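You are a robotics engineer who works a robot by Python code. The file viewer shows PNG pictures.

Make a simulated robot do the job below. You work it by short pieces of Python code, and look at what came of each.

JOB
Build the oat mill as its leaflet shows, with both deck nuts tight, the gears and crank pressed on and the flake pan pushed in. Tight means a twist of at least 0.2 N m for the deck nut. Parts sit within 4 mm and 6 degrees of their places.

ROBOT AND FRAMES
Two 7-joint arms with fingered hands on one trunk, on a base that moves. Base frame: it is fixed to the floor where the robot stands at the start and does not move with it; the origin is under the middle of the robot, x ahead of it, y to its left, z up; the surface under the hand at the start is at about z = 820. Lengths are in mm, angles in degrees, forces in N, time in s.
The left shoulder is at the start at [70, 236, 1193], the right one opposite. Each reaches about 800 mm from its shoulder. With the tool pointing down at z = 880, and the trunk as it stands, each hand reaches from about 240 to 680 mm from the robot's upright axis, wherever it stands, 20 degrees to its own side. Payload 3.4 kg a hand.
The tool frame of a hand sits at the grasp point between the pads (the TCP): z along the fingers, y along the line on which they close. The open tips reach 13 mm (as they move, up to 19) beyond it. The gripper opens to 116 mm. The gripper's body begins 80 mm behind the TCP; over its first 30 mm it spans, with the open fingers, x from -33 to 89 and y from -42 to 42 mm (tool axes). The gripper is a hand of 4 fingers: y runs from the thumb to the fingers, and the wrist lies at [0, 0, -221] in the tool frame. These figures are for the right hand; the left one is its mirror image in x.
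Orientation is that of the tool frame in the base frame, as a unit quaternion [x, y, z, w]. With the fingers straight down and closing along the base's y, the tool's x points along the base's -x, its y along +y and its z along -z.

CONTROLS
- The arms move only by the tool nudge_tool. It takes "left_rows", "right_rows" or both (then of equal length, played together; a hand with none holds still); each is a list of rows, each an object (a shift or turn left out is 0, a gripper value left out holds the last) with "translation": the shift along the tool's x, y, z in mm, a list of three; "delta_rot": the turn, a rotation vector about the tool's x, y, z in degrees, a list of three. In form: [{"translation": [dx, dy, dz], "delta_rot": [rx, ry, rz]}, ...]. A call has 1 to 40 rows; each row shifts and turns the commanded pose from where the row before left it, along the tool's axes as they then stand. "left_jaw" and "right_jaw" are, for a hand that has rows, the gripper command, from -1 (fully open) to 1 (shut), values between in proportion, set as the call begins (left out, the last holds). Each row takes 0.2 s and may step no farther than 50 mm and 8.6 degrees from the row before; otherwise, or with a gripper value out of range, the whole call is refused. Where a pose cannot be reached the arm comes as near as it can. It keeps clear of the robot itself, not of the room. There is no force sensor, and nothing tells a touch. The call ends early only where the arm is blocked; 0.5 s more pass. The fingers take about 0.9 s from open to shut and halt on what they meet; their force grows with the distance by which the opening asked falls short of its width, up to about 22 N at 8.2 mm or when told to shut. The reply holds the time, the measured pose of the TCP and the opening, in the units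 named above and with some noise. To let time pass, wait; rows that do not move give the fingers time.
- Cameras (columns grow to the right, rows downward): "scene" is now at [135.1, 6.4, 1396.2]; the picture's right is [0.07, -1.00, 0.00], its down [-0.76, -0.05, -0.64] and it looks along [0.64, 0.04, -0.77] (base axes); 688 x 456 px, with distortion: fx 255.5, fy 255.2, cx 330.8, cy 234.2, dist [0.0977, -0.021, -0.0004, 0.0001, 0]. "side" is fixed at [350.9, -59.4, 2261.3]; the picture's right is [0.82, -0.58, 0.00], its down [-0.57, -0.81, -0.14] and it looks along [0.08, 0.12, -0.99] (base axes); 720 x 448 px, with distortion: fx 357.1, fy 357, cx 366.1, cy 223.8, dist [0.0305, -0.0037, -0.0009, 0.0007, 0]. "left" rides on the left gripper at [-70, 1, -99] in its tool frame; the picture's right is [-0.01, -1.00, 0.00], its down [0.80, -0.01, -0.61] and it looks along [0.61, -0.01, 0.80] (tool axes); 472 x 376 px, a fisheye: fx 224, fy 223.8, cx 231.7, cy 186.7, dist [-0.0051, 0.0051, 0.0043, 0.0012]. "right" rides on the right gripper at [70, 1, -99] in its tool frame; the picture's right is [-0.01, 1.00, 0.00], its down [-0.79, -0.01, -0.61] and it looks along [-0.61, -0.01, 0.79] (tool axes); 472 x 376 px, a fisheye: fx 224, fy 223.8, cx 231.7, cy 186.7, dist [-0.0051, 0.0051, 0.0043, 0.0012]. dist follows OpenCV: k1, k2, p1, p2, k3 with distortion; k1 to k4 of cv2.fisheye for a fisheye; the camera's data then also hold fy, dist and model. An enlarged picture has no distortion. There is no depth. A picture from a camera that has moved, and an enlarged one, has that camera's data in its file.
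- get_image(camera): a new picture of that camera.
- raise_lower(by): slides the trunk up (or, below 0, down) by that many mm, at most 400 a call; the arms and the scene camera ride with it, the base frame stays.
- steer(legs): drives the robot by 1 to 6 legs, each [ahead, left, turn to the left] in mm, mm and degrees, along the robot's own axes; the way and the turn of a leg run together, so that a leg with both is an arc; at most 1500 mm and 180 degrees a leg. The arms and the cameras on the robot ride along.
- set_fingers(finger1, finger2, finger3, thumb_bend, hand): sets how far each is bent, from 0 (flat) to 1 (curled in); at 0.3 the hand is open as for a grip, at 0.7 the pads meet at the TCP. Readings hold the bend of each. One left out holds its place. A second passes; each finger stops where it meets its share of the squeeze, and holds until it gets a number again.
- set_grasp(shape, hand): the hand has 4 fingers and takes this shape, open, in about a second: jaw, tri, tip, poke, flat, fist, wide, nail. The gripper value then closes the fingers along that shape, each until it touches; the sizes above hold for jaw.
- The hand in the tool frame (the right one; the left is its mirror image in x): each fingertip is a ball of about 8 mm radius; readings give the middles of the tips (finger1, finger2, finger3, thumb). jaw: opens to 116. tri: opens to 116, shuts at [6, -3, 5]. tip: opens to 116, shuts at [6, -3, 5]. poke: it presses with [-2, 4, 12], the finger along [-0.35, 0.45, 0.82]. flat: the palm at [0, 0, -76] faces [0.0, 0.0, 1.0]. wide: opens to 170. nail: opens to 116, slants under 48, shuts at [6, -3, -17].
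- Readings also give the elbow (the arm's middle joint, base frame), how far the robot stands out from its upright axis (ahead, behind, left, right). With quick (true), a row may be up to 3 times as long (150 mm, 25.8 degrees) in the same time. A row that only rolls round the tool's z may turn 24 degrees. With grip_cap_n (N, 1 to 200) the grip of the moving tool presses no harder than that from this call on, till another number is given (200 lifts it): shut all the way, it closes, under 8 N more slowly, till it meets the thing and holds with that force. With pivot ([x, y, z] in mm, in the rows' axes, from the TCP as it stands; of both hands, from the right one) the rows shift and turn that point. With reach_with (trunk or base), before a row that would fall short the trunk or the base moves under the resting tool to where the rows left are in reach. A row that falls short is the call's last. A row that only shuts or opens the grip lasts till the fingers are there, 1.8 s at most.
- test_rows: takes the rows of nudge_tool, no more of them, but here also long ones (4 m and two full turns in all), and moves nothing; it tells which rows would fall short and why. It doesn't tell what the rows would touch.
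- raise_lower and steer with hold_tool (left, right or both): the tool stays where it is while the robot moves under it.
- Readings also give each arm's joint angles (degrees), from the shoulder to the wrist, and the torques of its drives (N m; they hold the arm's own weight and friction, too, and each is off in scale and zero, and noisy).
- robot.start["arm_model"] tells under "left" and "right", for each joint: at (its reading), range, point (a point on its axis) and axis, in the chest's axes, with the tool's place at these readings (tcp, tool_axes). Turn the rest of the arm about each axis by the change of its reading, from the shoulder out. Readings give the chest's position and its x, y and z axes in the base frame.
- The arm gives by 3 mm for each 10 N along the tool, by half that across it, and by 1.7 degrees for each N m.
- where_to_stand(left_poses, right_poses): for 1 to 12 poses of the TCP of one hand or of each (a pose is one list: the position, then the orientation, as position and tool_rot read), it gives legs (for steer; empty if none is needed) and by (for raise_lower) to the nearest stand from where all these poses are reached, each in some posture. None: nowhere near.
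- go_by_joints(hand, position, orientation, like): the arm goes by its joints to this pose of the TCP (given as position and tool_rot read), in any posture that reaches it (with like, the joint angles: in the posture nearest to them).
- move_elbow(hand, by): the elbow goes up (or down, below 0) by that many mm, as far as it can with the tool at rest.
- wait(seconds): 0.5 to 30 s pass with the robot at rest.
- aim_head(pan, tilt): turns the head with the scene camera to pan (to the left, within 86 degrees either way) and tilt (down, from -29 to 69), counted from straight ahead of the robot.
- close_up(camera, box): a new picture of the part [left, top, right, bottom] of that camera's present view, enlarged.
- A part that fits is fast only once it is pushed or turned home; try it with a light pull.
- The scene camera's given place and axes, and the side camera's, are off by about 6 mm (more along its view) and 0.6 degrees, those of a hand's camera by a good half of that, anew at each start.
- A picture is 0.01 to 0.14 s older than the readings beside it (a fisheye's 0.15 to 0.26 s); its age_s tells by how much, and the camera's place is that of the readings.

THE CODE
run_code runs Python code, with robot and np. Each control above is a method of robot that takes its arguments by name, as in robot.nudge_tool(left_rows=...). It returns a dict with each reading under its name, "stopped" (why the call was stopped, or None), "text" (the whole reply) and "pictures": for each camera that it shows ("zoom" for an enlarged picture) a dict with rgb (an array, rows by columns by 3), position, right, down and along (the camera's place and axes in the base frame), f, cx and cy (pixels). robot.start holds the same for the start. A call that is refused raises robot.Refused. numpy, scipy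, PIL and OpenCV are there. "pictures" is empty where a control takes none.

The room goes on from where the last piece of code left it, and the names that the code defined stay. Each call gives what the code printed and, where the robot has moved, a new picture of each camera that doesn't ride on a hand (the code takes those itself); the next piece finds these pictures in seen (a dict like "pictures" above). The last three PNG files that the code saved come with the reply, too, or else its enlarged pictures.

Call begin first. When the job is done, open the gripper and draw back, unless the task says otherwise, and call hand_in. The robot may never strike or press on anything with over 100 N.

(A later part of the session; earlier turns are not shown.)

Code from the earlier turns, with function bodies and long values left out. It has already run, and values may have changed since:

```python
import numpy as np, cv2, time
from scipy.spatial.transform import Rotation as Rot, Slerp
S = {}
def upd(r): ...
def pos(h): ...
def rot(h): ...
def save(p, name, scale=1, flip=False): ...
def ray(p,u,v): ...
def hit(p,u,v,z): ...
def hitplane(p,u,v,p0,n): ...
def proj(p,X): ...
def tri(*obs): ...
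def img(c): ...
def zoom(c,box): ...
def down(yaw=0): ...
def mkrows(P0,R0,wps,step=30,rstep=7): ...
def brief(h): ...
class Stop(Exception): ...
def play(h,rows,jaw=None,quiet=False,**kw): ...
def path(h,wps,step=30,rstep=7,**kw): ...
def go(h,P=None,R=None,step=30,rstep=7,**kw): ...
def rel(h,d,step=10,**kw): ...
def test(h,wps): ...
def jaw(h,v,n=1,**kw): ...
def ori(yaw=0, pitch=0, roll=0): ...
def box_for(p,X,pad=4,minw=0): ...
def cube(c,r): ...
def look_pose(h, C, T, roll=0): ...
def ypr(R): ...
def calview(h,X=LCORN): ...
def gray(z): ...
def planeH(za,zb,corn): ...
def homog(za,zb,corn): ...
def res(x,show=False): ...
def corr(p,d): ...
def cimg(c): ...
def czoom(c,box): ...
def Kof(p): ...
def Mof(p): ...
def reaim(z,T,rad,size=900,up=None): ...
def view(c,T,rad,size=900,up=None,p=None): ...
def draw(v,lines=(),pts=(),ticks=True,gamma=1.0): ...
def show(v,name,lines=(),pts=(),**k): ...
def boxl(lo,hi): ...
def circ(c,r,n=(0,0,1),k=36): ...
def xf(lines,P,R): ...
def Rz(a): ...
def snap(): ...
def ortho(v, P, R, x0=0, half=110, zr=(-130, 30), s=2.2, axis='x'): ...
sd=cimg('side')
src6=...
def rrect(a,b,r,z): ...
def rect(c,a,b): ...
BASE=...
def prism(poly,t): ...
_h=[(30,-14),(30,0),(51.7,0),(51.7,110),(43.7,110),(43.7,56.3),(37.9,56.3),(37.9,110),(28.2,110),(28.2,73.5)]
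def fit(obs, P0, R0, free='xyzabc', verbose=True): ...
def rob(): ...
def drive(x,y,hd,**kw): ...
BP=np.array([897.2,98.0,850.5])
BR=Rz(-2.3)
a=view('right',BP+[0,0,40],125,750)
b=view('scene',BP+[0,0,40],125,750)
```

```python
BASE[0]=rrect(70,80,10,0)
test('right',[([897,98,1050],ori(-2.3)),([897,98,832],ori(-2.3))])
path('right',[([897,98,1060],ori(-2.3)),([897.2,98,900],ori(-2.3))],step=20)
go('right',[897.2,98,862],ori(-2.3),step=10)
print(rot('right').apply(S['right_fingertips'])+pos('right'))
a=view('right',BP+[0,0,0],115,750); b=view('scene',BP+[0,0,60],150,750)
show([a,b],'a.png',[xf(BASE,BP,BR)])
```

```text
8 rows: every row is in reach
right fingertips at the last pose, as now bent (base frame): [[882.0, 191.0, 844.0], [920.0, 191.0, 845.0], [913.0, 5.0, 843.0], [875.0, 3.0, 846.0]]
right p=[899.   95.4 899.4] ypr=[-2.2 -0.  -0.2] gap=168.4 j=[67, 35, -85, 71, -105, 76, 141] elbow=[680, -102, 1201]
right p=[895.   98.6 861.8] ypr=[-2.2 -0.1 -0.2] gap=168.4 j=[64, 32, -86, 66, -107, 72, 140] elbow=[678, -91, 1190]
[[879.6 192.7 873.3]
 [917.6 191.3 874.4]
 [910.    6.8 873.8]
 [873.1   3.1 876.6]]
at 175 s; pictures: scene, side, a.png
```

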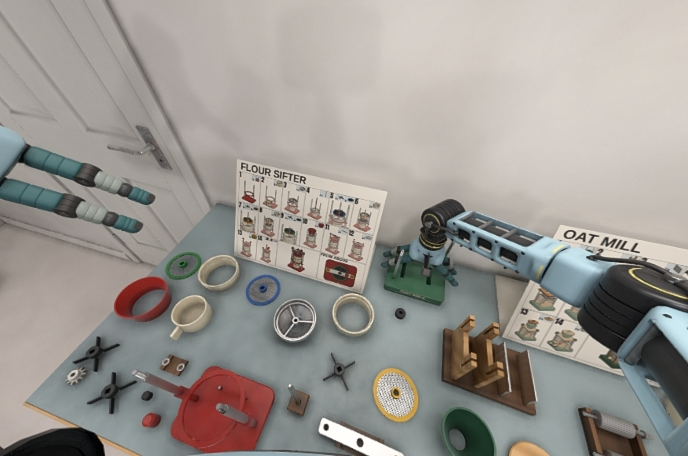

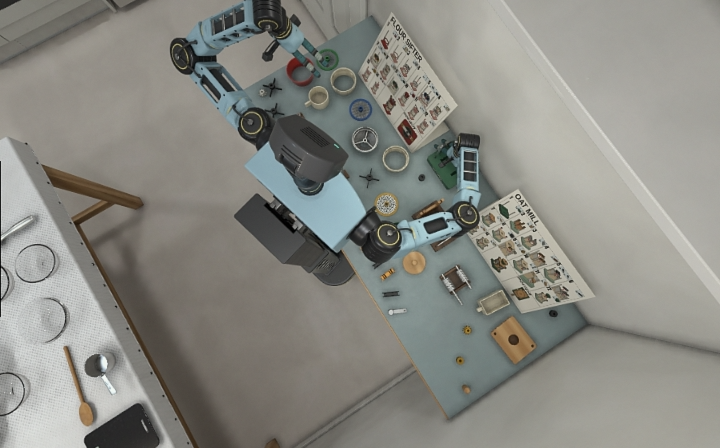

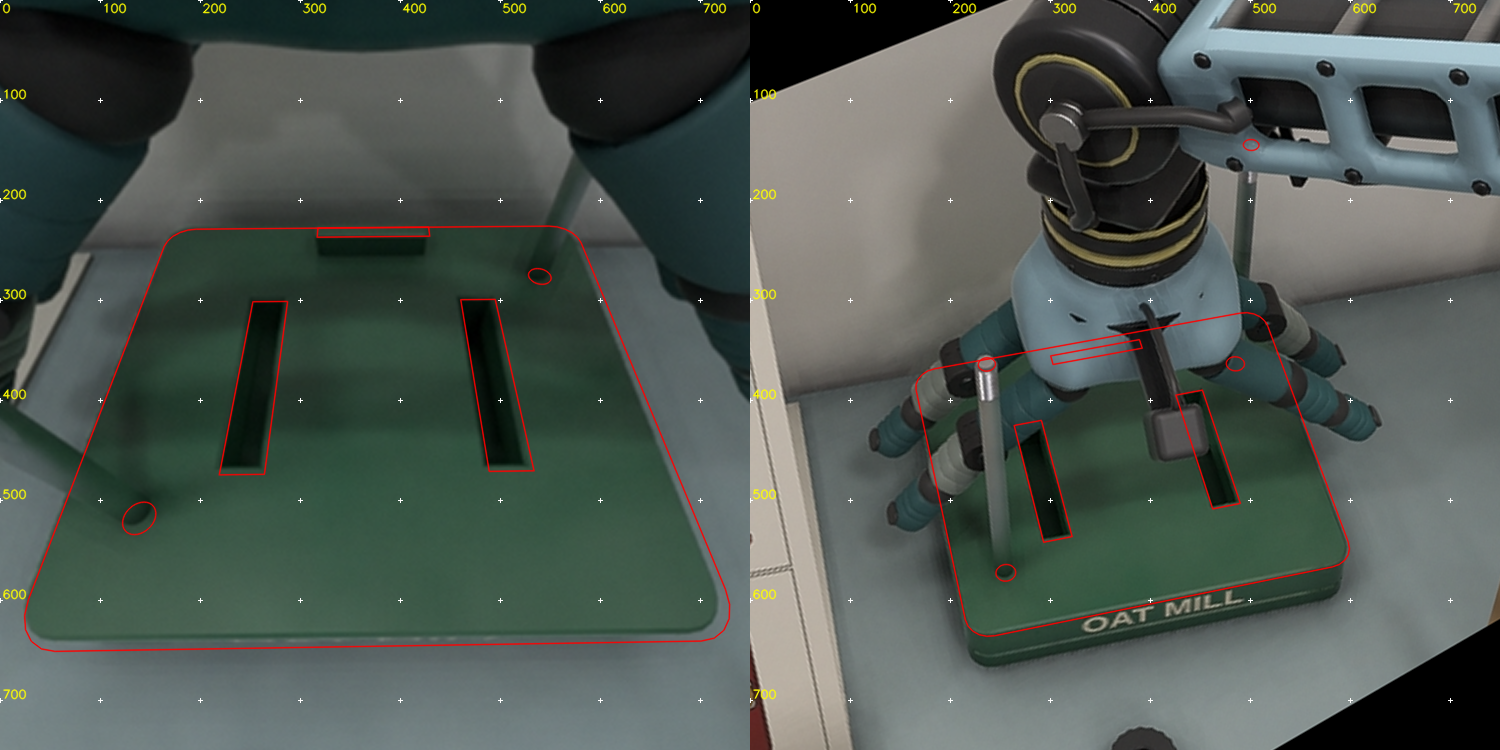

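```python
go('right',[896.5,98,838],ori(-2.3),step=6)
jaw('right',1); print(S['right_fingertips'],S['right_joint torques'])
p0=pos('right')
rel('right',[-7,0.3,0],step=2); print(S['right_fingertips'],S['right_joint torques'])
b=view('scene',BP+[0,0,60],150,750); a=view('side',BP+[0,0,30],150,750)
show([a,b],'a.png',[xf(BASE,BP,BR)])
```

```text
right p=[896.6  99.7 838.3] ypr=[-2.7  0.2  0.2] gap=168.4 j=[62, 30, -86, 60, -107, 69, 137] elbow=[676, -82, 1178]
right p=[899.1 100.  840. ] ypr=[-2.7  0.1  0.2] gap=160.7 j=[62, 30, -86, 60, -107, 69, 138] elbow=[679, -79, 1177]
[[19.4, 87.1, -8.3], [-18.5, 88.8, -9.0], [-19.3, -87.8, -9.0], [20.0, -88.4, -8.6]] [11.76, -0.97, 4.58, 1.1, 0.21, -0.15, 0.0]
right p=[893.2  99.5 840.6] ypr=[-2.7  0.   0.2] gap=159.1 j=[62, 31, -86, 63, -107, 69, 139] elbow=[675, -88, 1178]
[[19.4, 87.1, -8.3], [-19.6, 88.1, -7.7], [-17.9, -87.3, -8.7], [18.4, -88.2, -9.2]] [7.97, -0.65, 3.09, 2.08, 1.14, 0.6, 0.04]
at 179 s; pictures: scene, side, a.png
```

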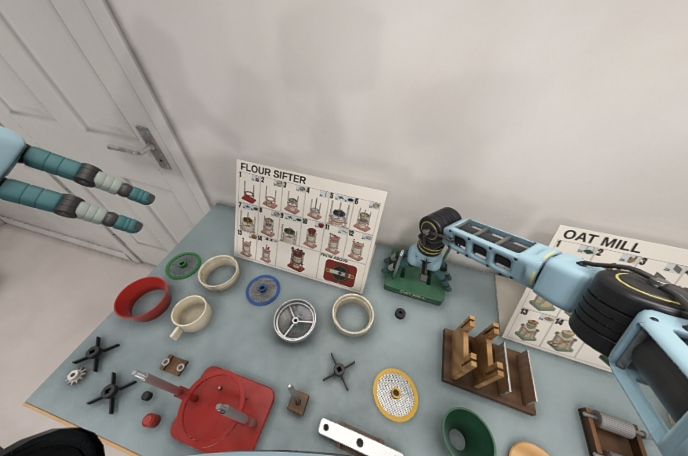

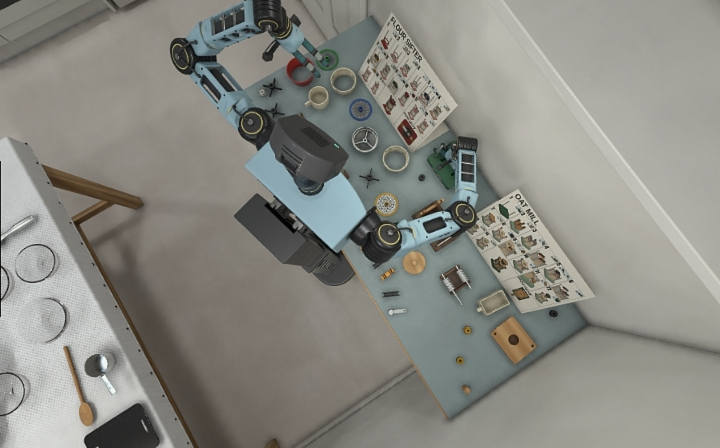

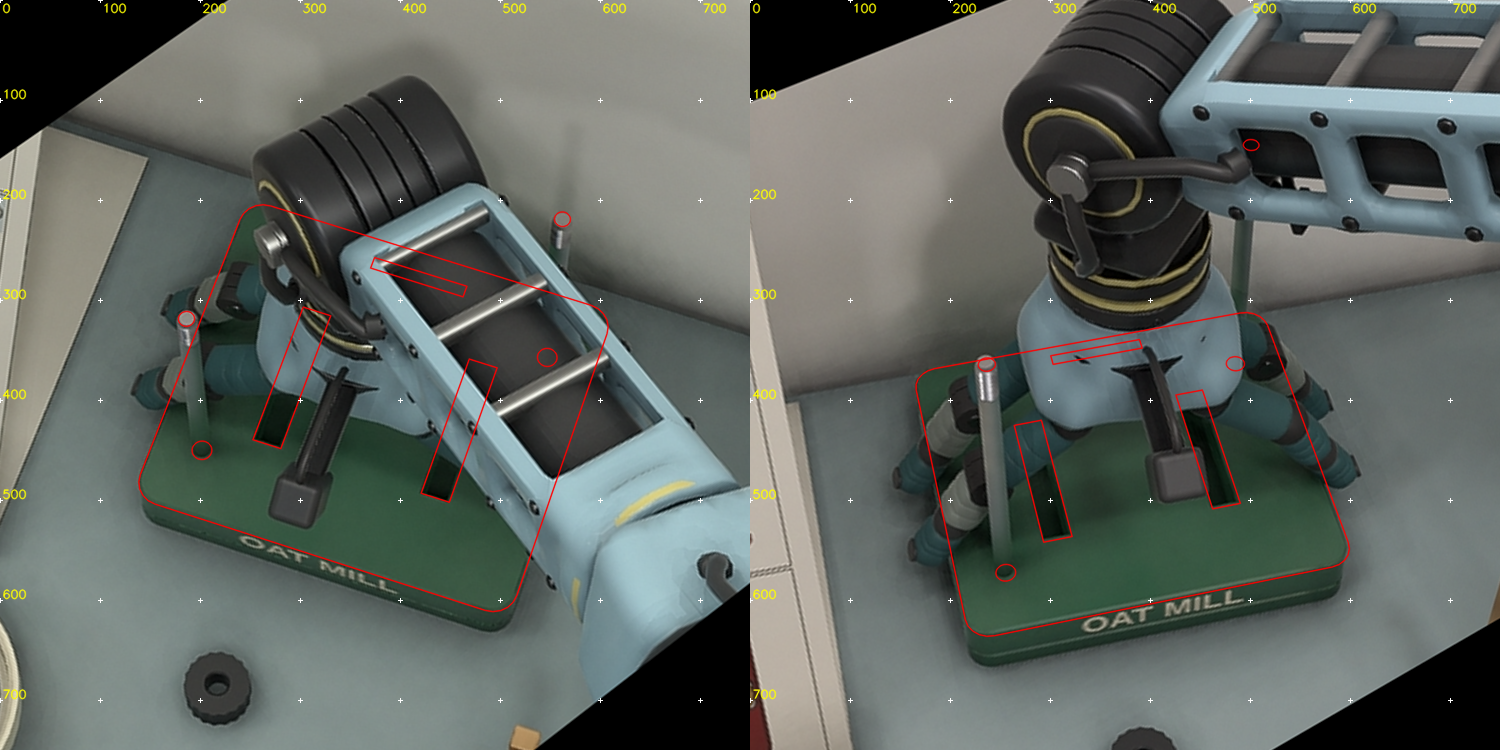

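```python
src7 = r'''
AM=robot.start['arm_model']
def fk(h,q):
    m=AM[h];pts=np.array(m['point'],float);ax=np.array(m['axis'],float);tcp=np.array(m['tcp'],float);T=np.array(m['tool_axes'],float)
    for i in range(7):
        R=Rot.from_rotvec(ax[i]/np.linalg.norm(ax[i])*np.radians(q[i]-m['at'][i]));o=pts[i].copy()
        pts[i+1:]=R.apply(pts[i+1:]-o)+o if i<6 else pts[i+1:]
        if i<6: ax[i+1:]=R.apply(ax[i+1:])
        tcp=R.apply(tcp-o)+o;T=R.apply(T)
    C=np.array(S['chest axes'],float);c=np.array(S['chest position'])
    return pts@C+c,ax@C,tcp@C+c
def tq(h,n=2):
    T=[]
    for i in range(n): upd(robot.wait(seconds=0.5));T.append(S[h+'_joint torques'])
    return np.mean(T,0)
def force(h,t0,t1=None):
    # force that the hand puts on the world (base axes, N), and twist about the tool z (N m)
    if t1 is None: t1=np.array(S[h+'_joint torques'])
    pts,ax,tcp=fk(h,S[h+'_joint angles']);J=np.cross(ax,(tcp-pts)/1000)
    w=1/np.array([1.0,1.0,0.6,0.6,0.12,0.12,0.1]);d=np.array(t1)-t0
    F=np.linalg.lstsq(J*w[:,None],d*w,rcond=None)[0]
    return F,round(float(d[6]),2)
'''
open('h7.py','w').write(src7); exec(src7)
t0=np.array([11.76,-0.97,4.58,1.1,0.21,-0.15,0.0])
print(fk('right',S['right_joint angles'])[2],pos('right'))
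print(force('right',t0,tq('right')))
rel('right',[-5,0.2,0],step=1.5); print(force('right',t0,tq('right')),S['right_fingertips'])
b=view('scene',BP+[0,0,60],150,750); a=view('right',BP,115,750)
show([a,b],'a.png',[xf(BASE,BP,BR)])
```

```text
[889.3  98.7 841.5] [893.2  99.5 840.6]
(array([-5.1,  0.3, -3.1]), 0.04)
right p=[888.7 100.2 840.9] ypr=[-2.9  0.   0.2] gap=158.6 j=[62, 32, -86, 65, -108, 69, 140] elbow=[675, -92, 1177]
(array([-5.1,  0. , -3.2]), -0.04) [[19.4, 87.1, -8.3], [-18.7, 87.3, -7.0], [-17.9, -87.3, -8.7], [19.2, -88.1, -9.5]]
at 182 s; pictures: scene, side, a.png
```

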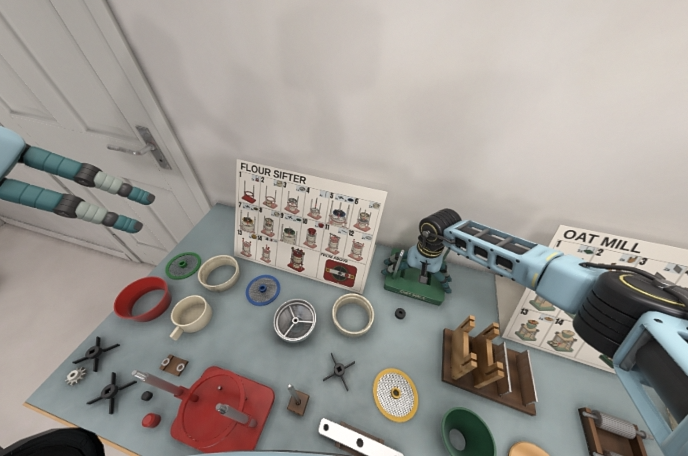

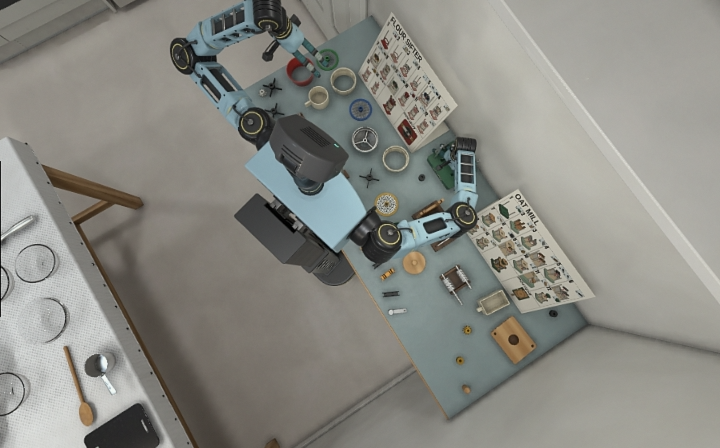

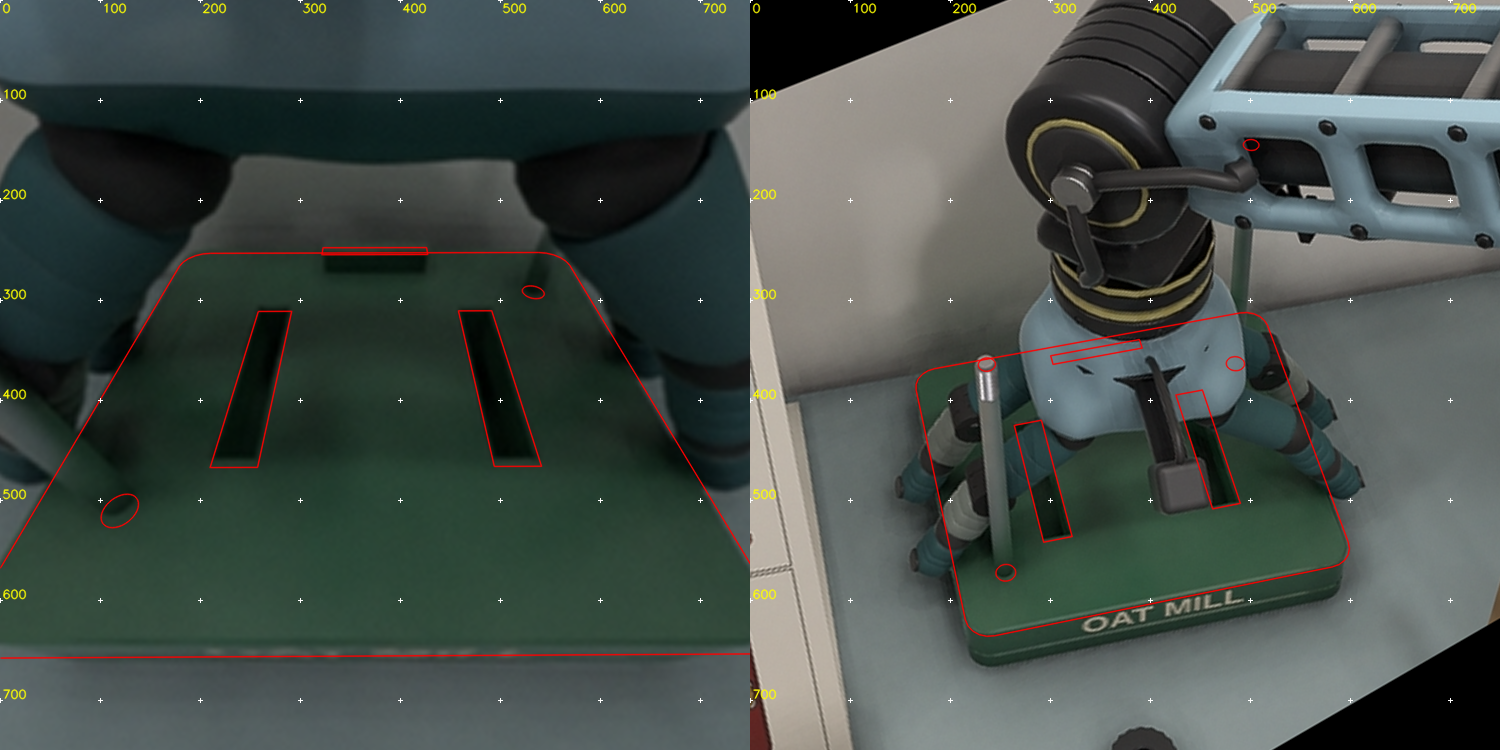

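```python
for i in range(7):
    rel('right',[-1.5,0.06,0],step=1.5,quiet=True); F,tw=force('right',t0,tq('right')); print(pos('right'),ypr(rot('right')),F,tw)
    if np.linalg.norm(F[:2])>19: break
b=view('scene',BP+[0,0,60],150,750); a=view('side',BP+[0,0,30],150,750)
show([a,b],'a.png',[xf(BASE,BP,BR)])
```

```text
[886.1 101.2 841.7] [-3.   0.1  0.1] [-5.9 -0.3 -2.7] -0.08
[885.9 100.1 841. ] [-3.1  0.1  0.2] [-7.3 -0.7 -3.4] -0.21
[884.1 100.1 840.6] [-3.6  0.5  0.2] [-9.8 -0.3 -3.6] -0.38
[883.7  98.8 840.8] [-3.8  0.8  0.1] [-11.1   0.1  -4.1] -0.47
[882.   99.8 840.8] [-4.   0.7  0.3] [-13.6   0.2  -4. ] -0.54
[881.8  98.7 841.1] [-3.7  0.8  0.2] [-13.4   0.4  -3.6] -0.45
[880.3 100.7 841.4] [-3.7  0.9  0.2] [-14.2   0.8  -5.8] -0.48
at 194 s; pictures: scene, side, a.png
```

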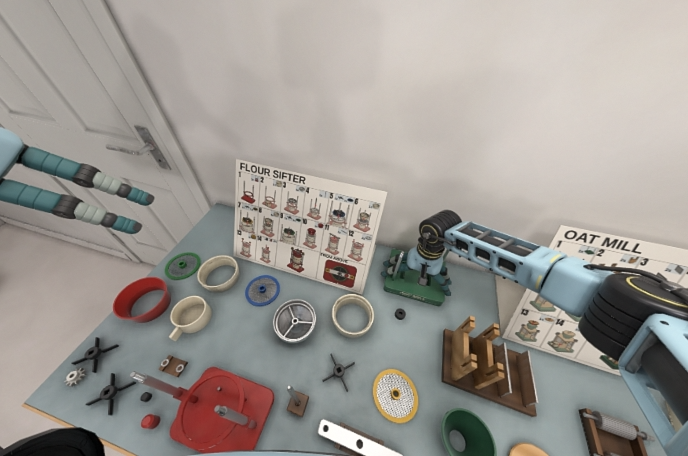

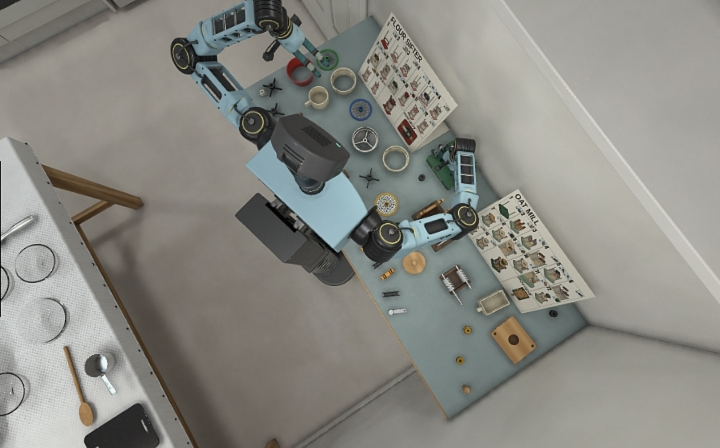

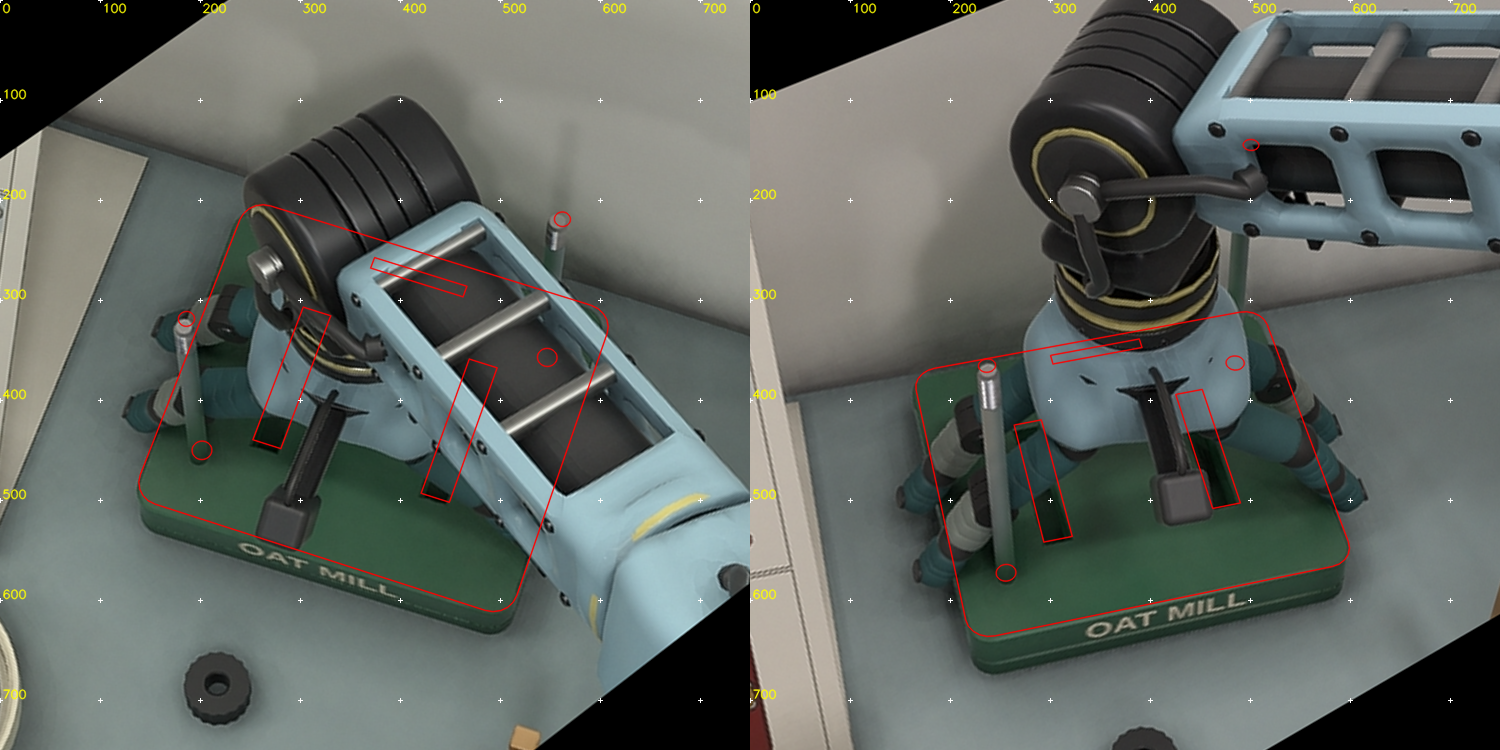

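```python
rel('right',[8,-0.3,0],step=4,quiet=True)
rel('right',[6,-0.3,2],step=4,jaw=-1)
jaw('right',-1,n=2)
go('right',[895,99,1060],ori(-2.3),step=20)
go('right',[780,-40,1130],ori(20))
a=view('scene',[720,120,830],200,1000); b=view('side',[720,120,830],200,1000)
show(a,'a.png',[xf(BASE,BP,BR)]); show(b,'b.png',[xf(BASE,BP,BR),xf(BASE[:3],np.array([700,108,850.5]),BR)])
```

```text
right p=[888.1 101.5 840.4] ypr=[-2.5  0.1  0.1] gap=169.9 j=[62, 32, -86, 64, -108, 69, 140] elbow=[673, -89, 1176]
right p=[888.  101.  840.3] ypr=[-2.5  0.1  0.1] gap=170.0 j=[62, 32, -86, 65, -108, 69, 140] elbow=[674, -90, 1175]
right p=[ 893.8   98.3 1059.8] ypr=[-2.3 -0.1  0.2] gap=170.0 j=[81, 42, -79, 84, -97, 94, 145] elbow=[686, -127, 1266]
right p=[ 779.8  -39.6 1129.9] ypr=[20.1  0.1  0.4] gap=170.0 j=[83, 78, -71, 118, -86, 101, 122] elbow=[573, -260, 1292]
at 202 s; pictures: scene, side, a.png, b.png
```

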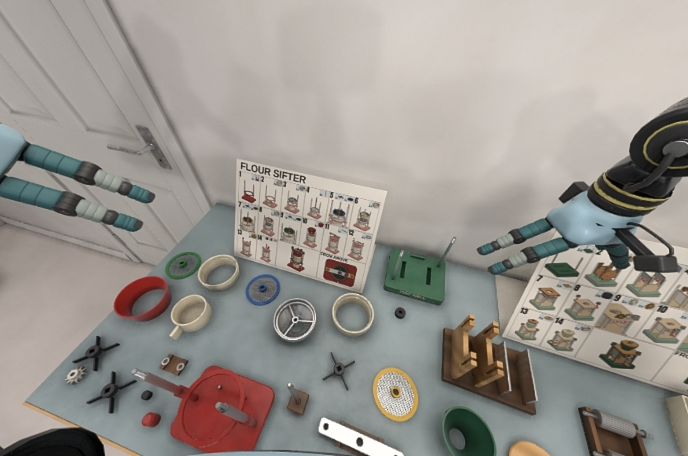

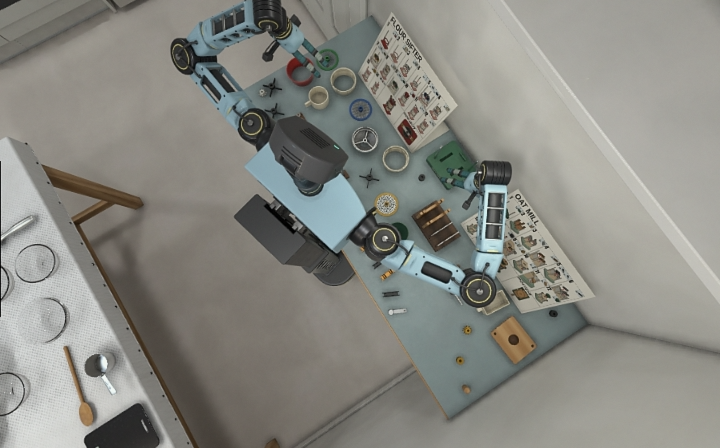

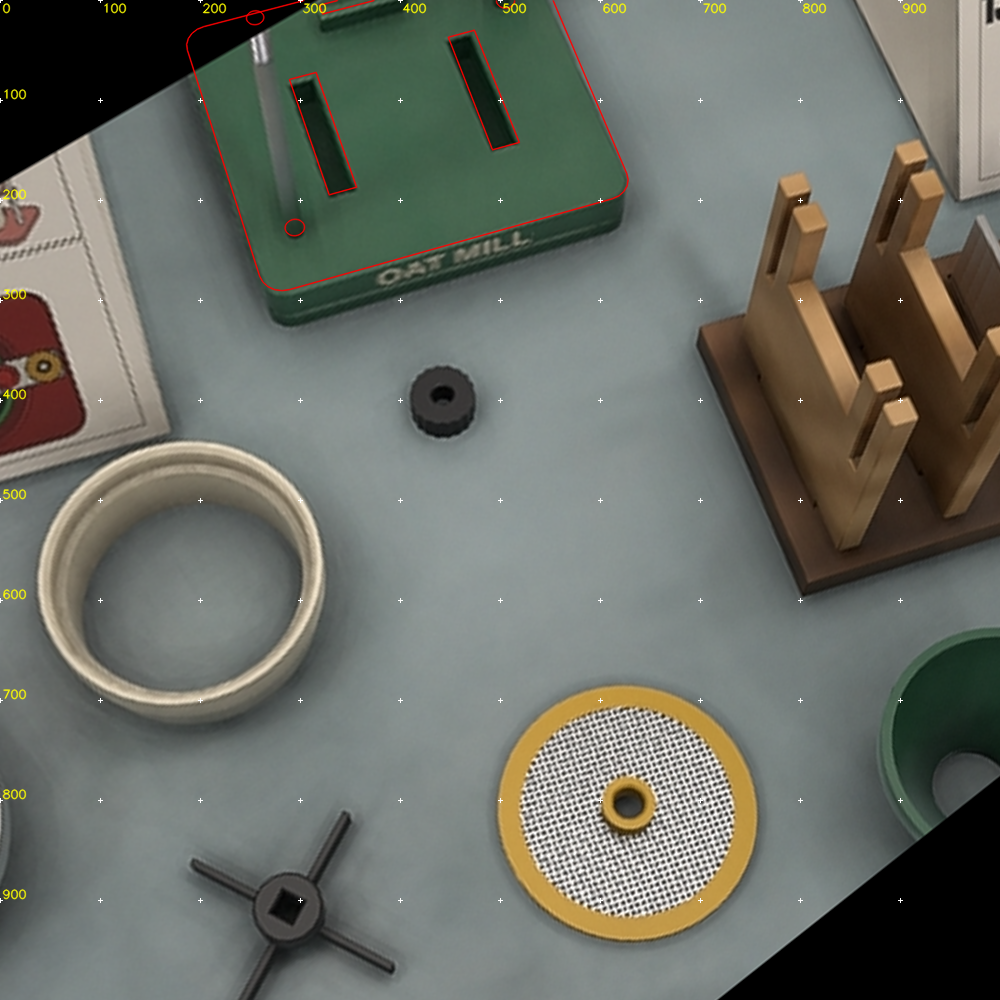

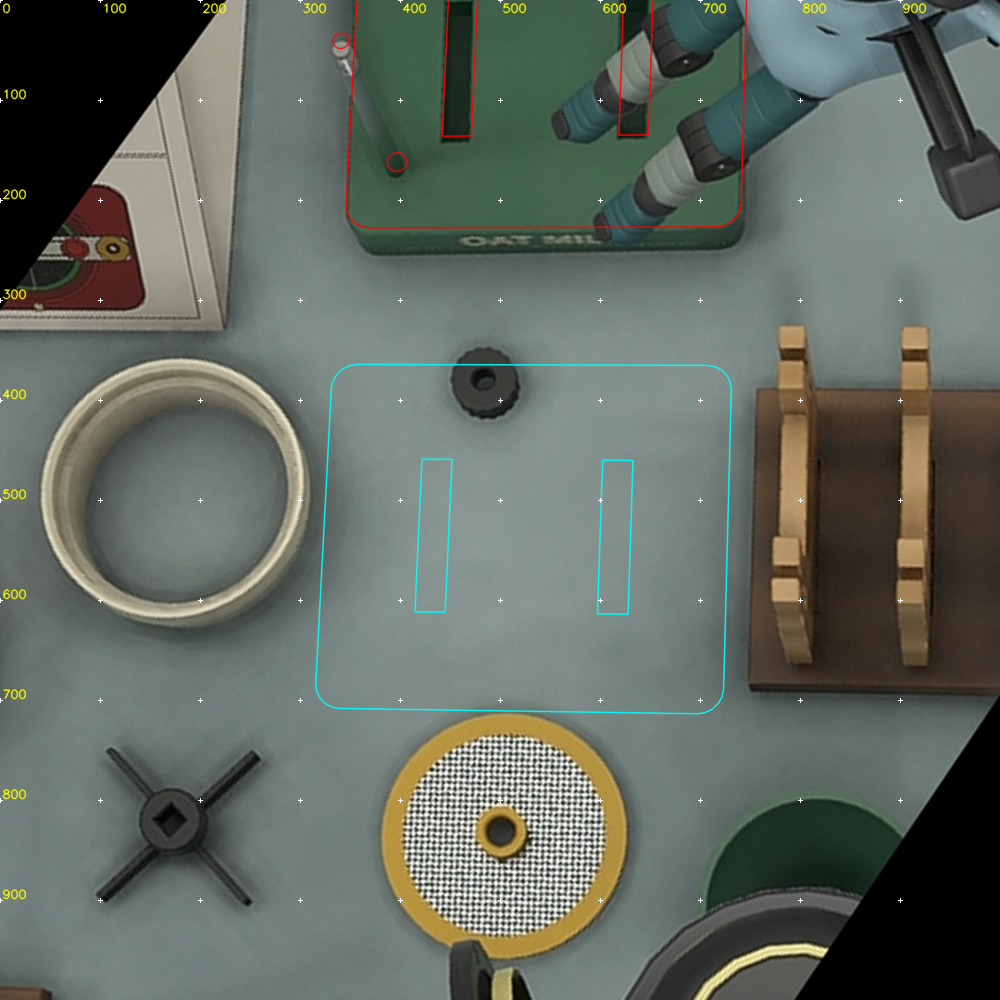

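```python
N1=np.array([769.5,126.0,835.1])
upd(robot.set_grasp(shape='jaw',hand='right'))
R=ori(0); P=N1-R.apply([19,0,0])
path('right',[([780,110,1080],R),(P+[0,0,120],R)],jaw=0.1)
go('right',P+[0,0,35],R,step=15)
NUT=[circ([0,0,0],13.3),circ([0,0,0],4.5),circ([0,0,-15],13.3)]
def tips(h): return rot(h).apply(np.array(S[h+'_fingertips'],float))+pos(h)
print(tips('right'))
a=view('right',N1,50,750); b=view('scene',N1+[0,0,20],70,750)
show([a,b],'a.png',[xf(NUT,N1,Rz(0))],pts=tips('right'))
```

```text
right p=[789.6 126.1 955.4] ypr=[ 0.3 -0.1  0.1] gap=52.1 j=[70, 46, -87, 105, -106, 82, 161] elbow=[668, -153, 1223]
right p=[788.6 125.6 869.4] ypr=[-0.1 -0.1  0. ] gap=52.1 j=[62, 42, -91, 96, -113, 73, 160] elbow=[665, -137, 1191]
[[769.5 159.6 864.5]
 [807.9 159.7 864.9]
 [807.9  90.8 864.3]
 [770.3  91.5 864.8]]
at 207 s; pictures: scene, side, a.png
```

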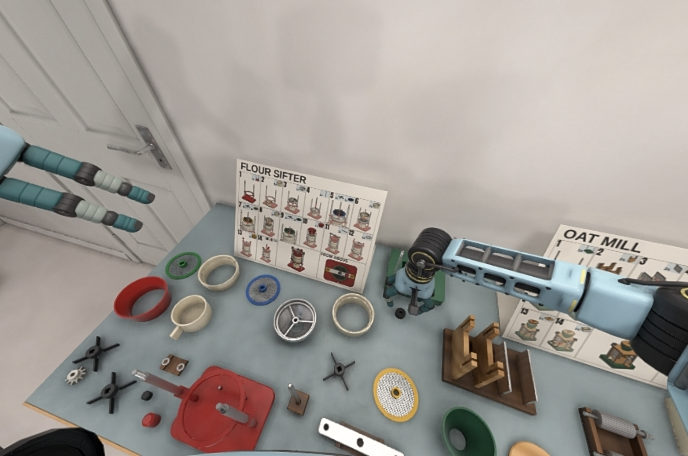

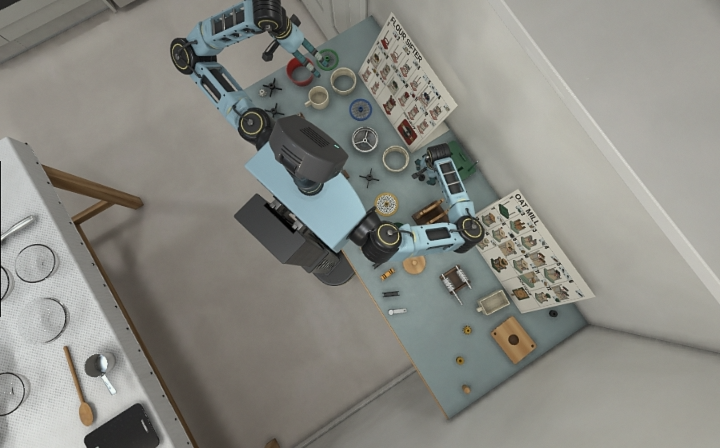

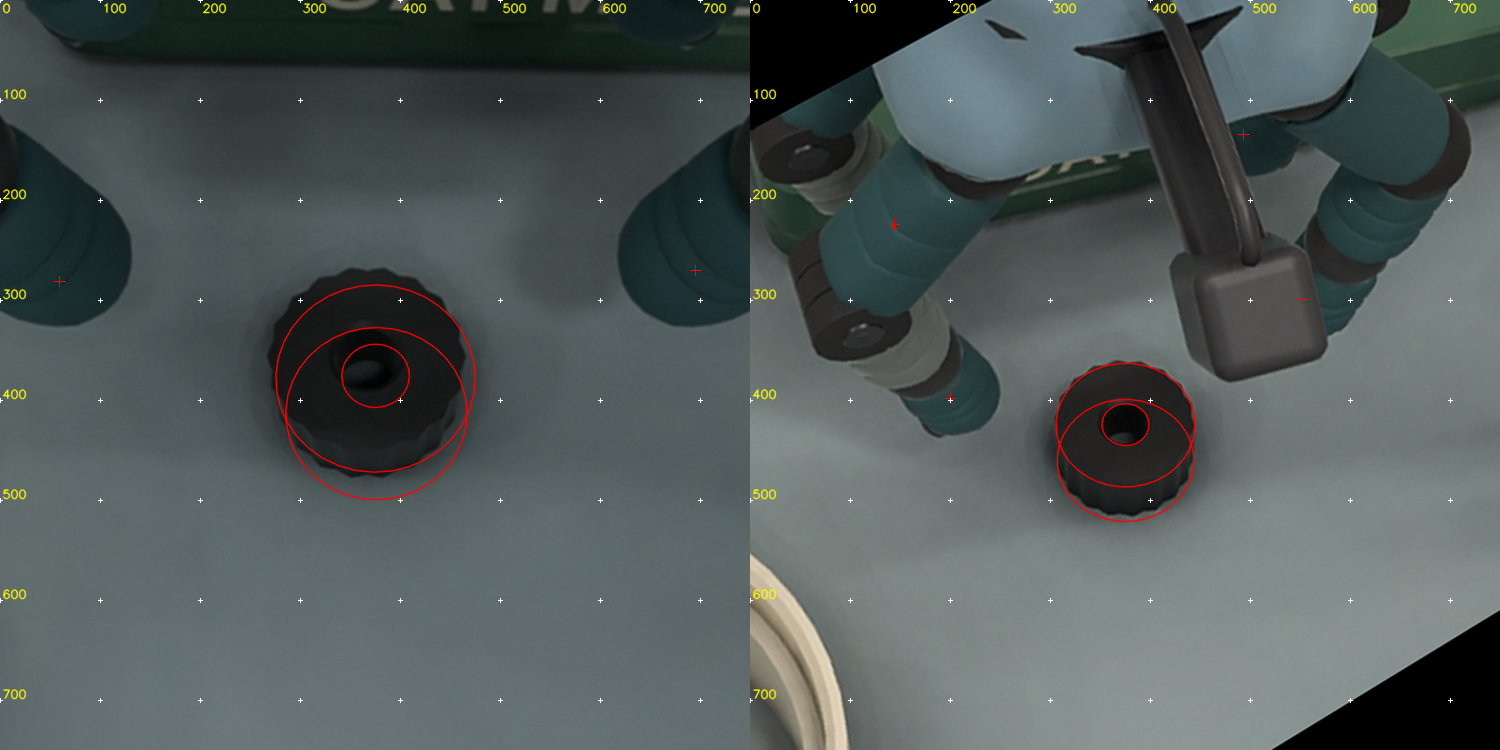

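```python
p=cimg('right'); uv=proj(p,N1)[0]; box=[uv[0]-40,uv[1]-40,uv[0]+40,uv[1]+40]
def blob():
    z=czoom('right',box); g=gray(z).astype(float); g=cv2.GaussianBlur(g,(0,0),1.5)
    m=(g<0.6*np.median(g)).astype(np.uint8); n,lab,st,ce=cv2.connectedComponentsWithStats(m)
    k=min(range(1,n),key=lambda i:np.hypot(*(ce[i]-236))+(1e4 if st[i,4]<3000 else 0))
    return ce[k]*140/z['f'],z
c0,z=blob()
for d in [(0,0,0)]*3+[(0.5,0,0)]*3+[(-0.5,0,0)]*3+[(0,1,0),(0,1,0),(0,-1,0),(0,-1,0),(0,0,-10),(0,0,10)]:
    play('right',[{'translation':list(d)}],quiet=True); c,z=blob()
    print(d,pos('right'),np.round(ypr(rot('right')),2).tolist(),'img',np.round(c-c0,2).tolist(),'cam',z['position']-pos('right'))
```

```text
(0, 0, 0) [788.6 125.3 869.4] [-0.11, -0.11, 0.0] img [0.65, 0.17] cam [-67.9  -0.7  97. ]
(0, 0, 0) [788.6 125.3 869.5] [-0.11, -0.11, 0.0] img [0.64, 0.05] cam [-67.8  -0.7  97. ]
(0, 0, 0) [788.7 125.3 869.5] [-0.11, -0.11, 0.0] img [0.7, -0.02] cam [-67.9  -0.7  97. ]
(0.5, 0, 0) [788.7 125.3 869.5] [-0.11, -0.11, 0.0] img [0.69, -0.04] cam [-67.9  -0.7  97. ]
(0.5, 0, 0) [787.2 124.6 869.5] [-0.11, -0.11, 0.0] img [0.58, 0.09] cam [-69.8   0.2  97.6]
(0.5, 0, 0) [787.1 124.6 869.6] [-0.11, -0.11, 0.0] img [0.49, 0.78] cam [-69.8   0.2  97.6]
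(-0.5, 0, 0) [787.1 124.5 869.5] [-0.11, -0.11, 0.0] img [0.5, 0.78] cam [-69.8   0.3  97.7]
(-0.5, 0, 0) [787.1 124.6 869.6] [-0.11, -0.11, 0.0] img [0.48, 0.79] cam [-69.8   0.2  97.6]
(-0.5, 0, 0) [788.6 126.1 870.4] [-0.11, -0.11, 0.0] img [0.45, 0.73] cam [-69.5  -1.   95.6]
(0, 1, 0) [788.6 126.3 870.4] [-0.11, -0.11, 0.0] img [-0.27, 0.22] cam [-69.4  -1.1  95.6]
(0, 1, 0) [788.7 126.3 870. ] [-0.11, -0.11, 0.0] img [-1.27, -0.4] cam [-68.8  -0.9  96.9]
(0, -1, 0) [788.6 126.2 870.2] [-0.11, -0.11, 0.0] img [-1.73, -0.38] cam [-68.9  -0.9  96.9]
(0, -1, 0) [787.8 124.9 870.2] [-0.11, -0.11, 0.0] img [-0.84, 0.19] cam [-69.3  -0.8  95.3]
(0, 0, -10) [788.2 123.7 881.1] [-0.11, -0.11, 0.11] img [0.52, -3.29] cam [-70.9  -0.   96.5]
(0, 0, 10) [788.  126.7 870.3] [-0.11, -0.11, 0.11] img [-0.36, 0.04] cam [-69.1  -2.5  95.7]
at 214 s; pictures: scene, side, 385_zoom.png, 387_zoom.png, 389_zoom.png
```

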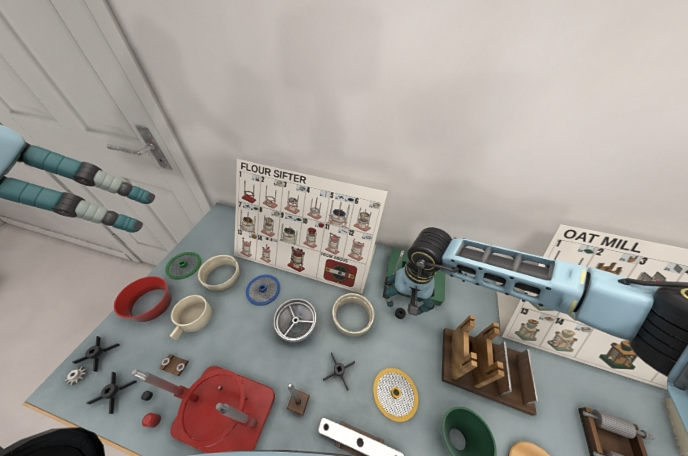

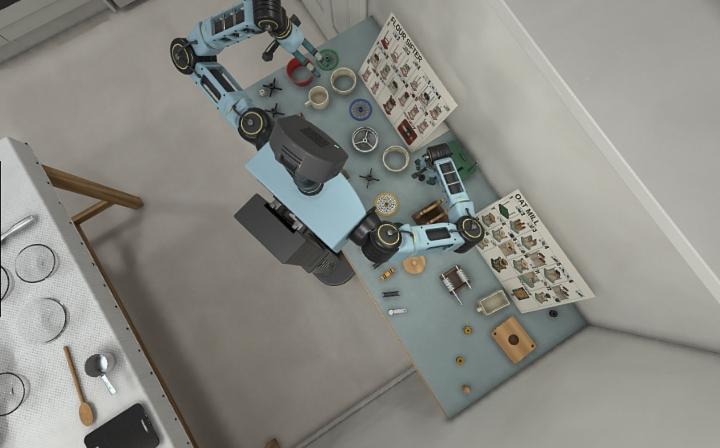

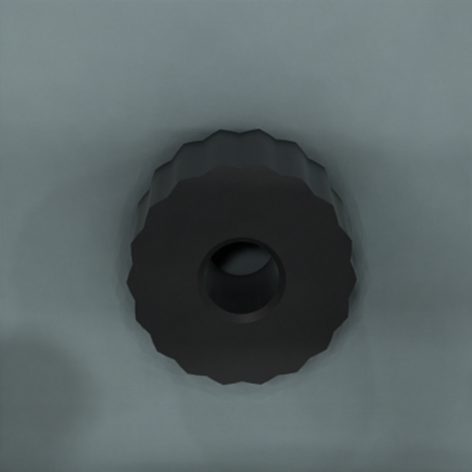

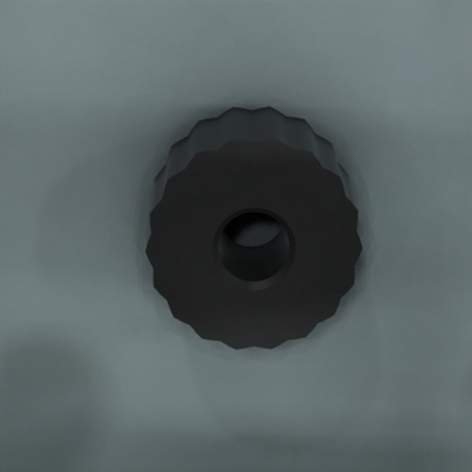

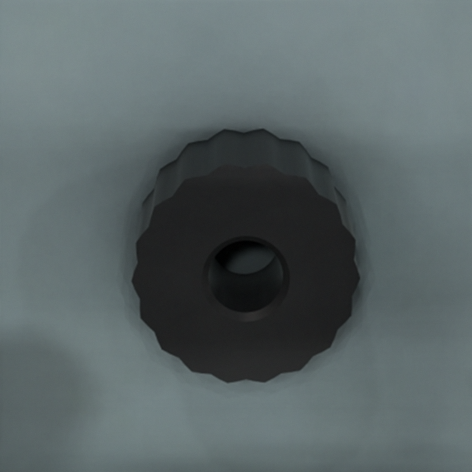

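```python
src8 = r'''
EST={}
def mpos(h): return np.array(S[h+'_position'],float)
def mrot(h): return Rot.from_quat(S[h+'_tool_rot'])
def sync(h=None):
    for k in ([h] if h else ['left','right']): EST[k]=[mpos(k),mrot(k),1.0]
def pos(h): return EST[h][0].copy()
def rot(h): return EST[h][1]
def blend(h,K):
    e=EST[h];e[0]=e[0]+K*(mpos(h)-e[0]);e[1]=e[1]*Rot.from_rotvec(K*(e[1].inv()*mrot(h)).as_rotvec())
def brief(h):
    return f"{h} p={pos(h)} meas-p={mpos(h)-pos(h)} ypr={ypr(rot(h))} dR={(mrot(h)*rot(h).inv()).as_rotvec(degrees=True)} gap={S[h+'_finger_gap']} j={np.round(S[h+'_joint angles']).astype(int).tolist()} elbow={np.round(S[h+'_elbow']).astype(int).tolist()}"
def play(h,rows,jaw=None,quiet=False,touch=False,**kw):
    o='left' if h=='right' else 'right'
    for i in range(0,len(rows),40):
        rr=rows[i:i+40];a={h+'_rows':rr}
        if jaw is not None and i==0: a[h+'_jaw']=float(jaw)
        r=upd(robot.nudge_tool(**a,**kw))
        e=EST[h];L=0
        for w in rr:
            t=np.array(w.get('translation',[0,0,0]),float);dr=np.array(w.get('delta_rot',[0,0,0]),float)
            e[0]=e[0]+e[1].apply(t);e[1]=e[1]*Rot.from_rotvec(dr,degrees=True);L+=np.linalg.norm(t)+3*np.linalg.norm(dr)
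        if r['stopped']:
            print('STOPPED',r['stopped']);print(brief(h));sync(h);raise Stop(r['stopped'])
        if np.linalg.norm(mpos(h)-e[0])>8 and not touch: print('LARGE OFFSET',brief(h));sync(h)
        elif not touch and L>1.5:
            e[2]+=(L/250)**2+0.03;K=e[2]/(e[2]+0.7);blend(h,K);e[2]*=1-K
        if np.linalg.norm(mpos(o)-EST[o][0])>3.5 and o not in HOLD: sync(o)
    if not quiet: print(brief(h))
    return r
HOLD=set()
def drive(x,y,hd,**kw):
    r0=rob(); d=Rz(-r0[2]).apply([x-r0[0],y-r0[1],0])
    legs=[]
    if np.hypot(d[0],d[1])>3: legs.append([float(d[0]),float(d[1]),0])
    if abs(hd-r0[2])>0.7: legs.append([0,0,float(hd-r0[2])])
    r=upd(robot.steer(legs=legs,**kw)); sync(); print('robot',rob(),r['stopped'],'out',S['stands out']); print(brief('right')); print(brief('left'))
    if r['stopped']: raise Stop(r['stopped'])
def trunk(by,**kw):
    r=upd(robot.raise_lower(by=by,**kw)); sync(); print('chest',S['chest position'],r['stopped'])
def tips(h): return mrot(h).apply(np.array(S[h+'_fingertips'],float))+mpos(h)
def shape(h,s): upd(robot.set_grasp(shape=s,hand=h))
def gapv(g): return 1-g/58.0
def wait(s=0.5): upd(robot.wait(seconds=s))
'''
open('h8.py','w').write(src8); exec(src8); sync()
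EST['right'][0]=np.array([788.3,125.6,870.0])
P=N1+[0.5,0.5,0]-ori(0).apply([19,0,0])
go('right',P+[0,0,-0.5],ori(0),step=8)
jaw('right',1,touch=True); print(S['right_fingertips'],S['right_bend'])
rel('right',[0,0,25],step=8); print(S['right_fingertips'])
T=pos('right')+rot('right').apply([19,0,0])
a=view('right',T,40,750); b=view('scene',T+[0,0,0],70,750)
show([a,b],'a.png',[xf(NUT,T,Rz(0))],pts=tips('right'))
```

```text
right p=[789.1 125.8 834.3] meas-p=[ 0.  -0.4 -0.2] ypr=[-0.1 -0.  -0.1] dR=[-0. -0. -0.] gap=52.1 j=[60, 39, -93, 91, -115, 69, 159] elbow=[662, -126, 1174]
right p=[789.1 125.8 834.3] meas-p=[ 0.  -0.1 -0.4] ypr=[-0.1 -0.  -0.1] dR=[-0. -0. -0.] gap=21.3 j=[60, 39, -93, 91, -115, 69, 159] elbow=[662, -126, 1174]
[[18.4, 21.1, 4.0], [-18.1, 13.9, 3.7], [-19.1, -13.3, 4.1], [17.9, -19.5, 4.9]] [0.61, 0.66, 0.67, 0.61]
right p=[789.4 125.9 859.2] meas-p=[ 0.6  0.1 -0.2] ypr=[-0.1 -0.  -0.1] dR=[-0. -0. -0.] gap=0.2 j=[62, 41, -92, 95, -114, 72, 160] elbow=[659, -132, 1187]
[[18.5, 10.4, 5.3], [-19.5, 6.9, 5.7], [-19.1, -7.8, 6.0], [17.4, -9.9, 4.2]]
at 219 s; pictures: scene, side, a.png
```

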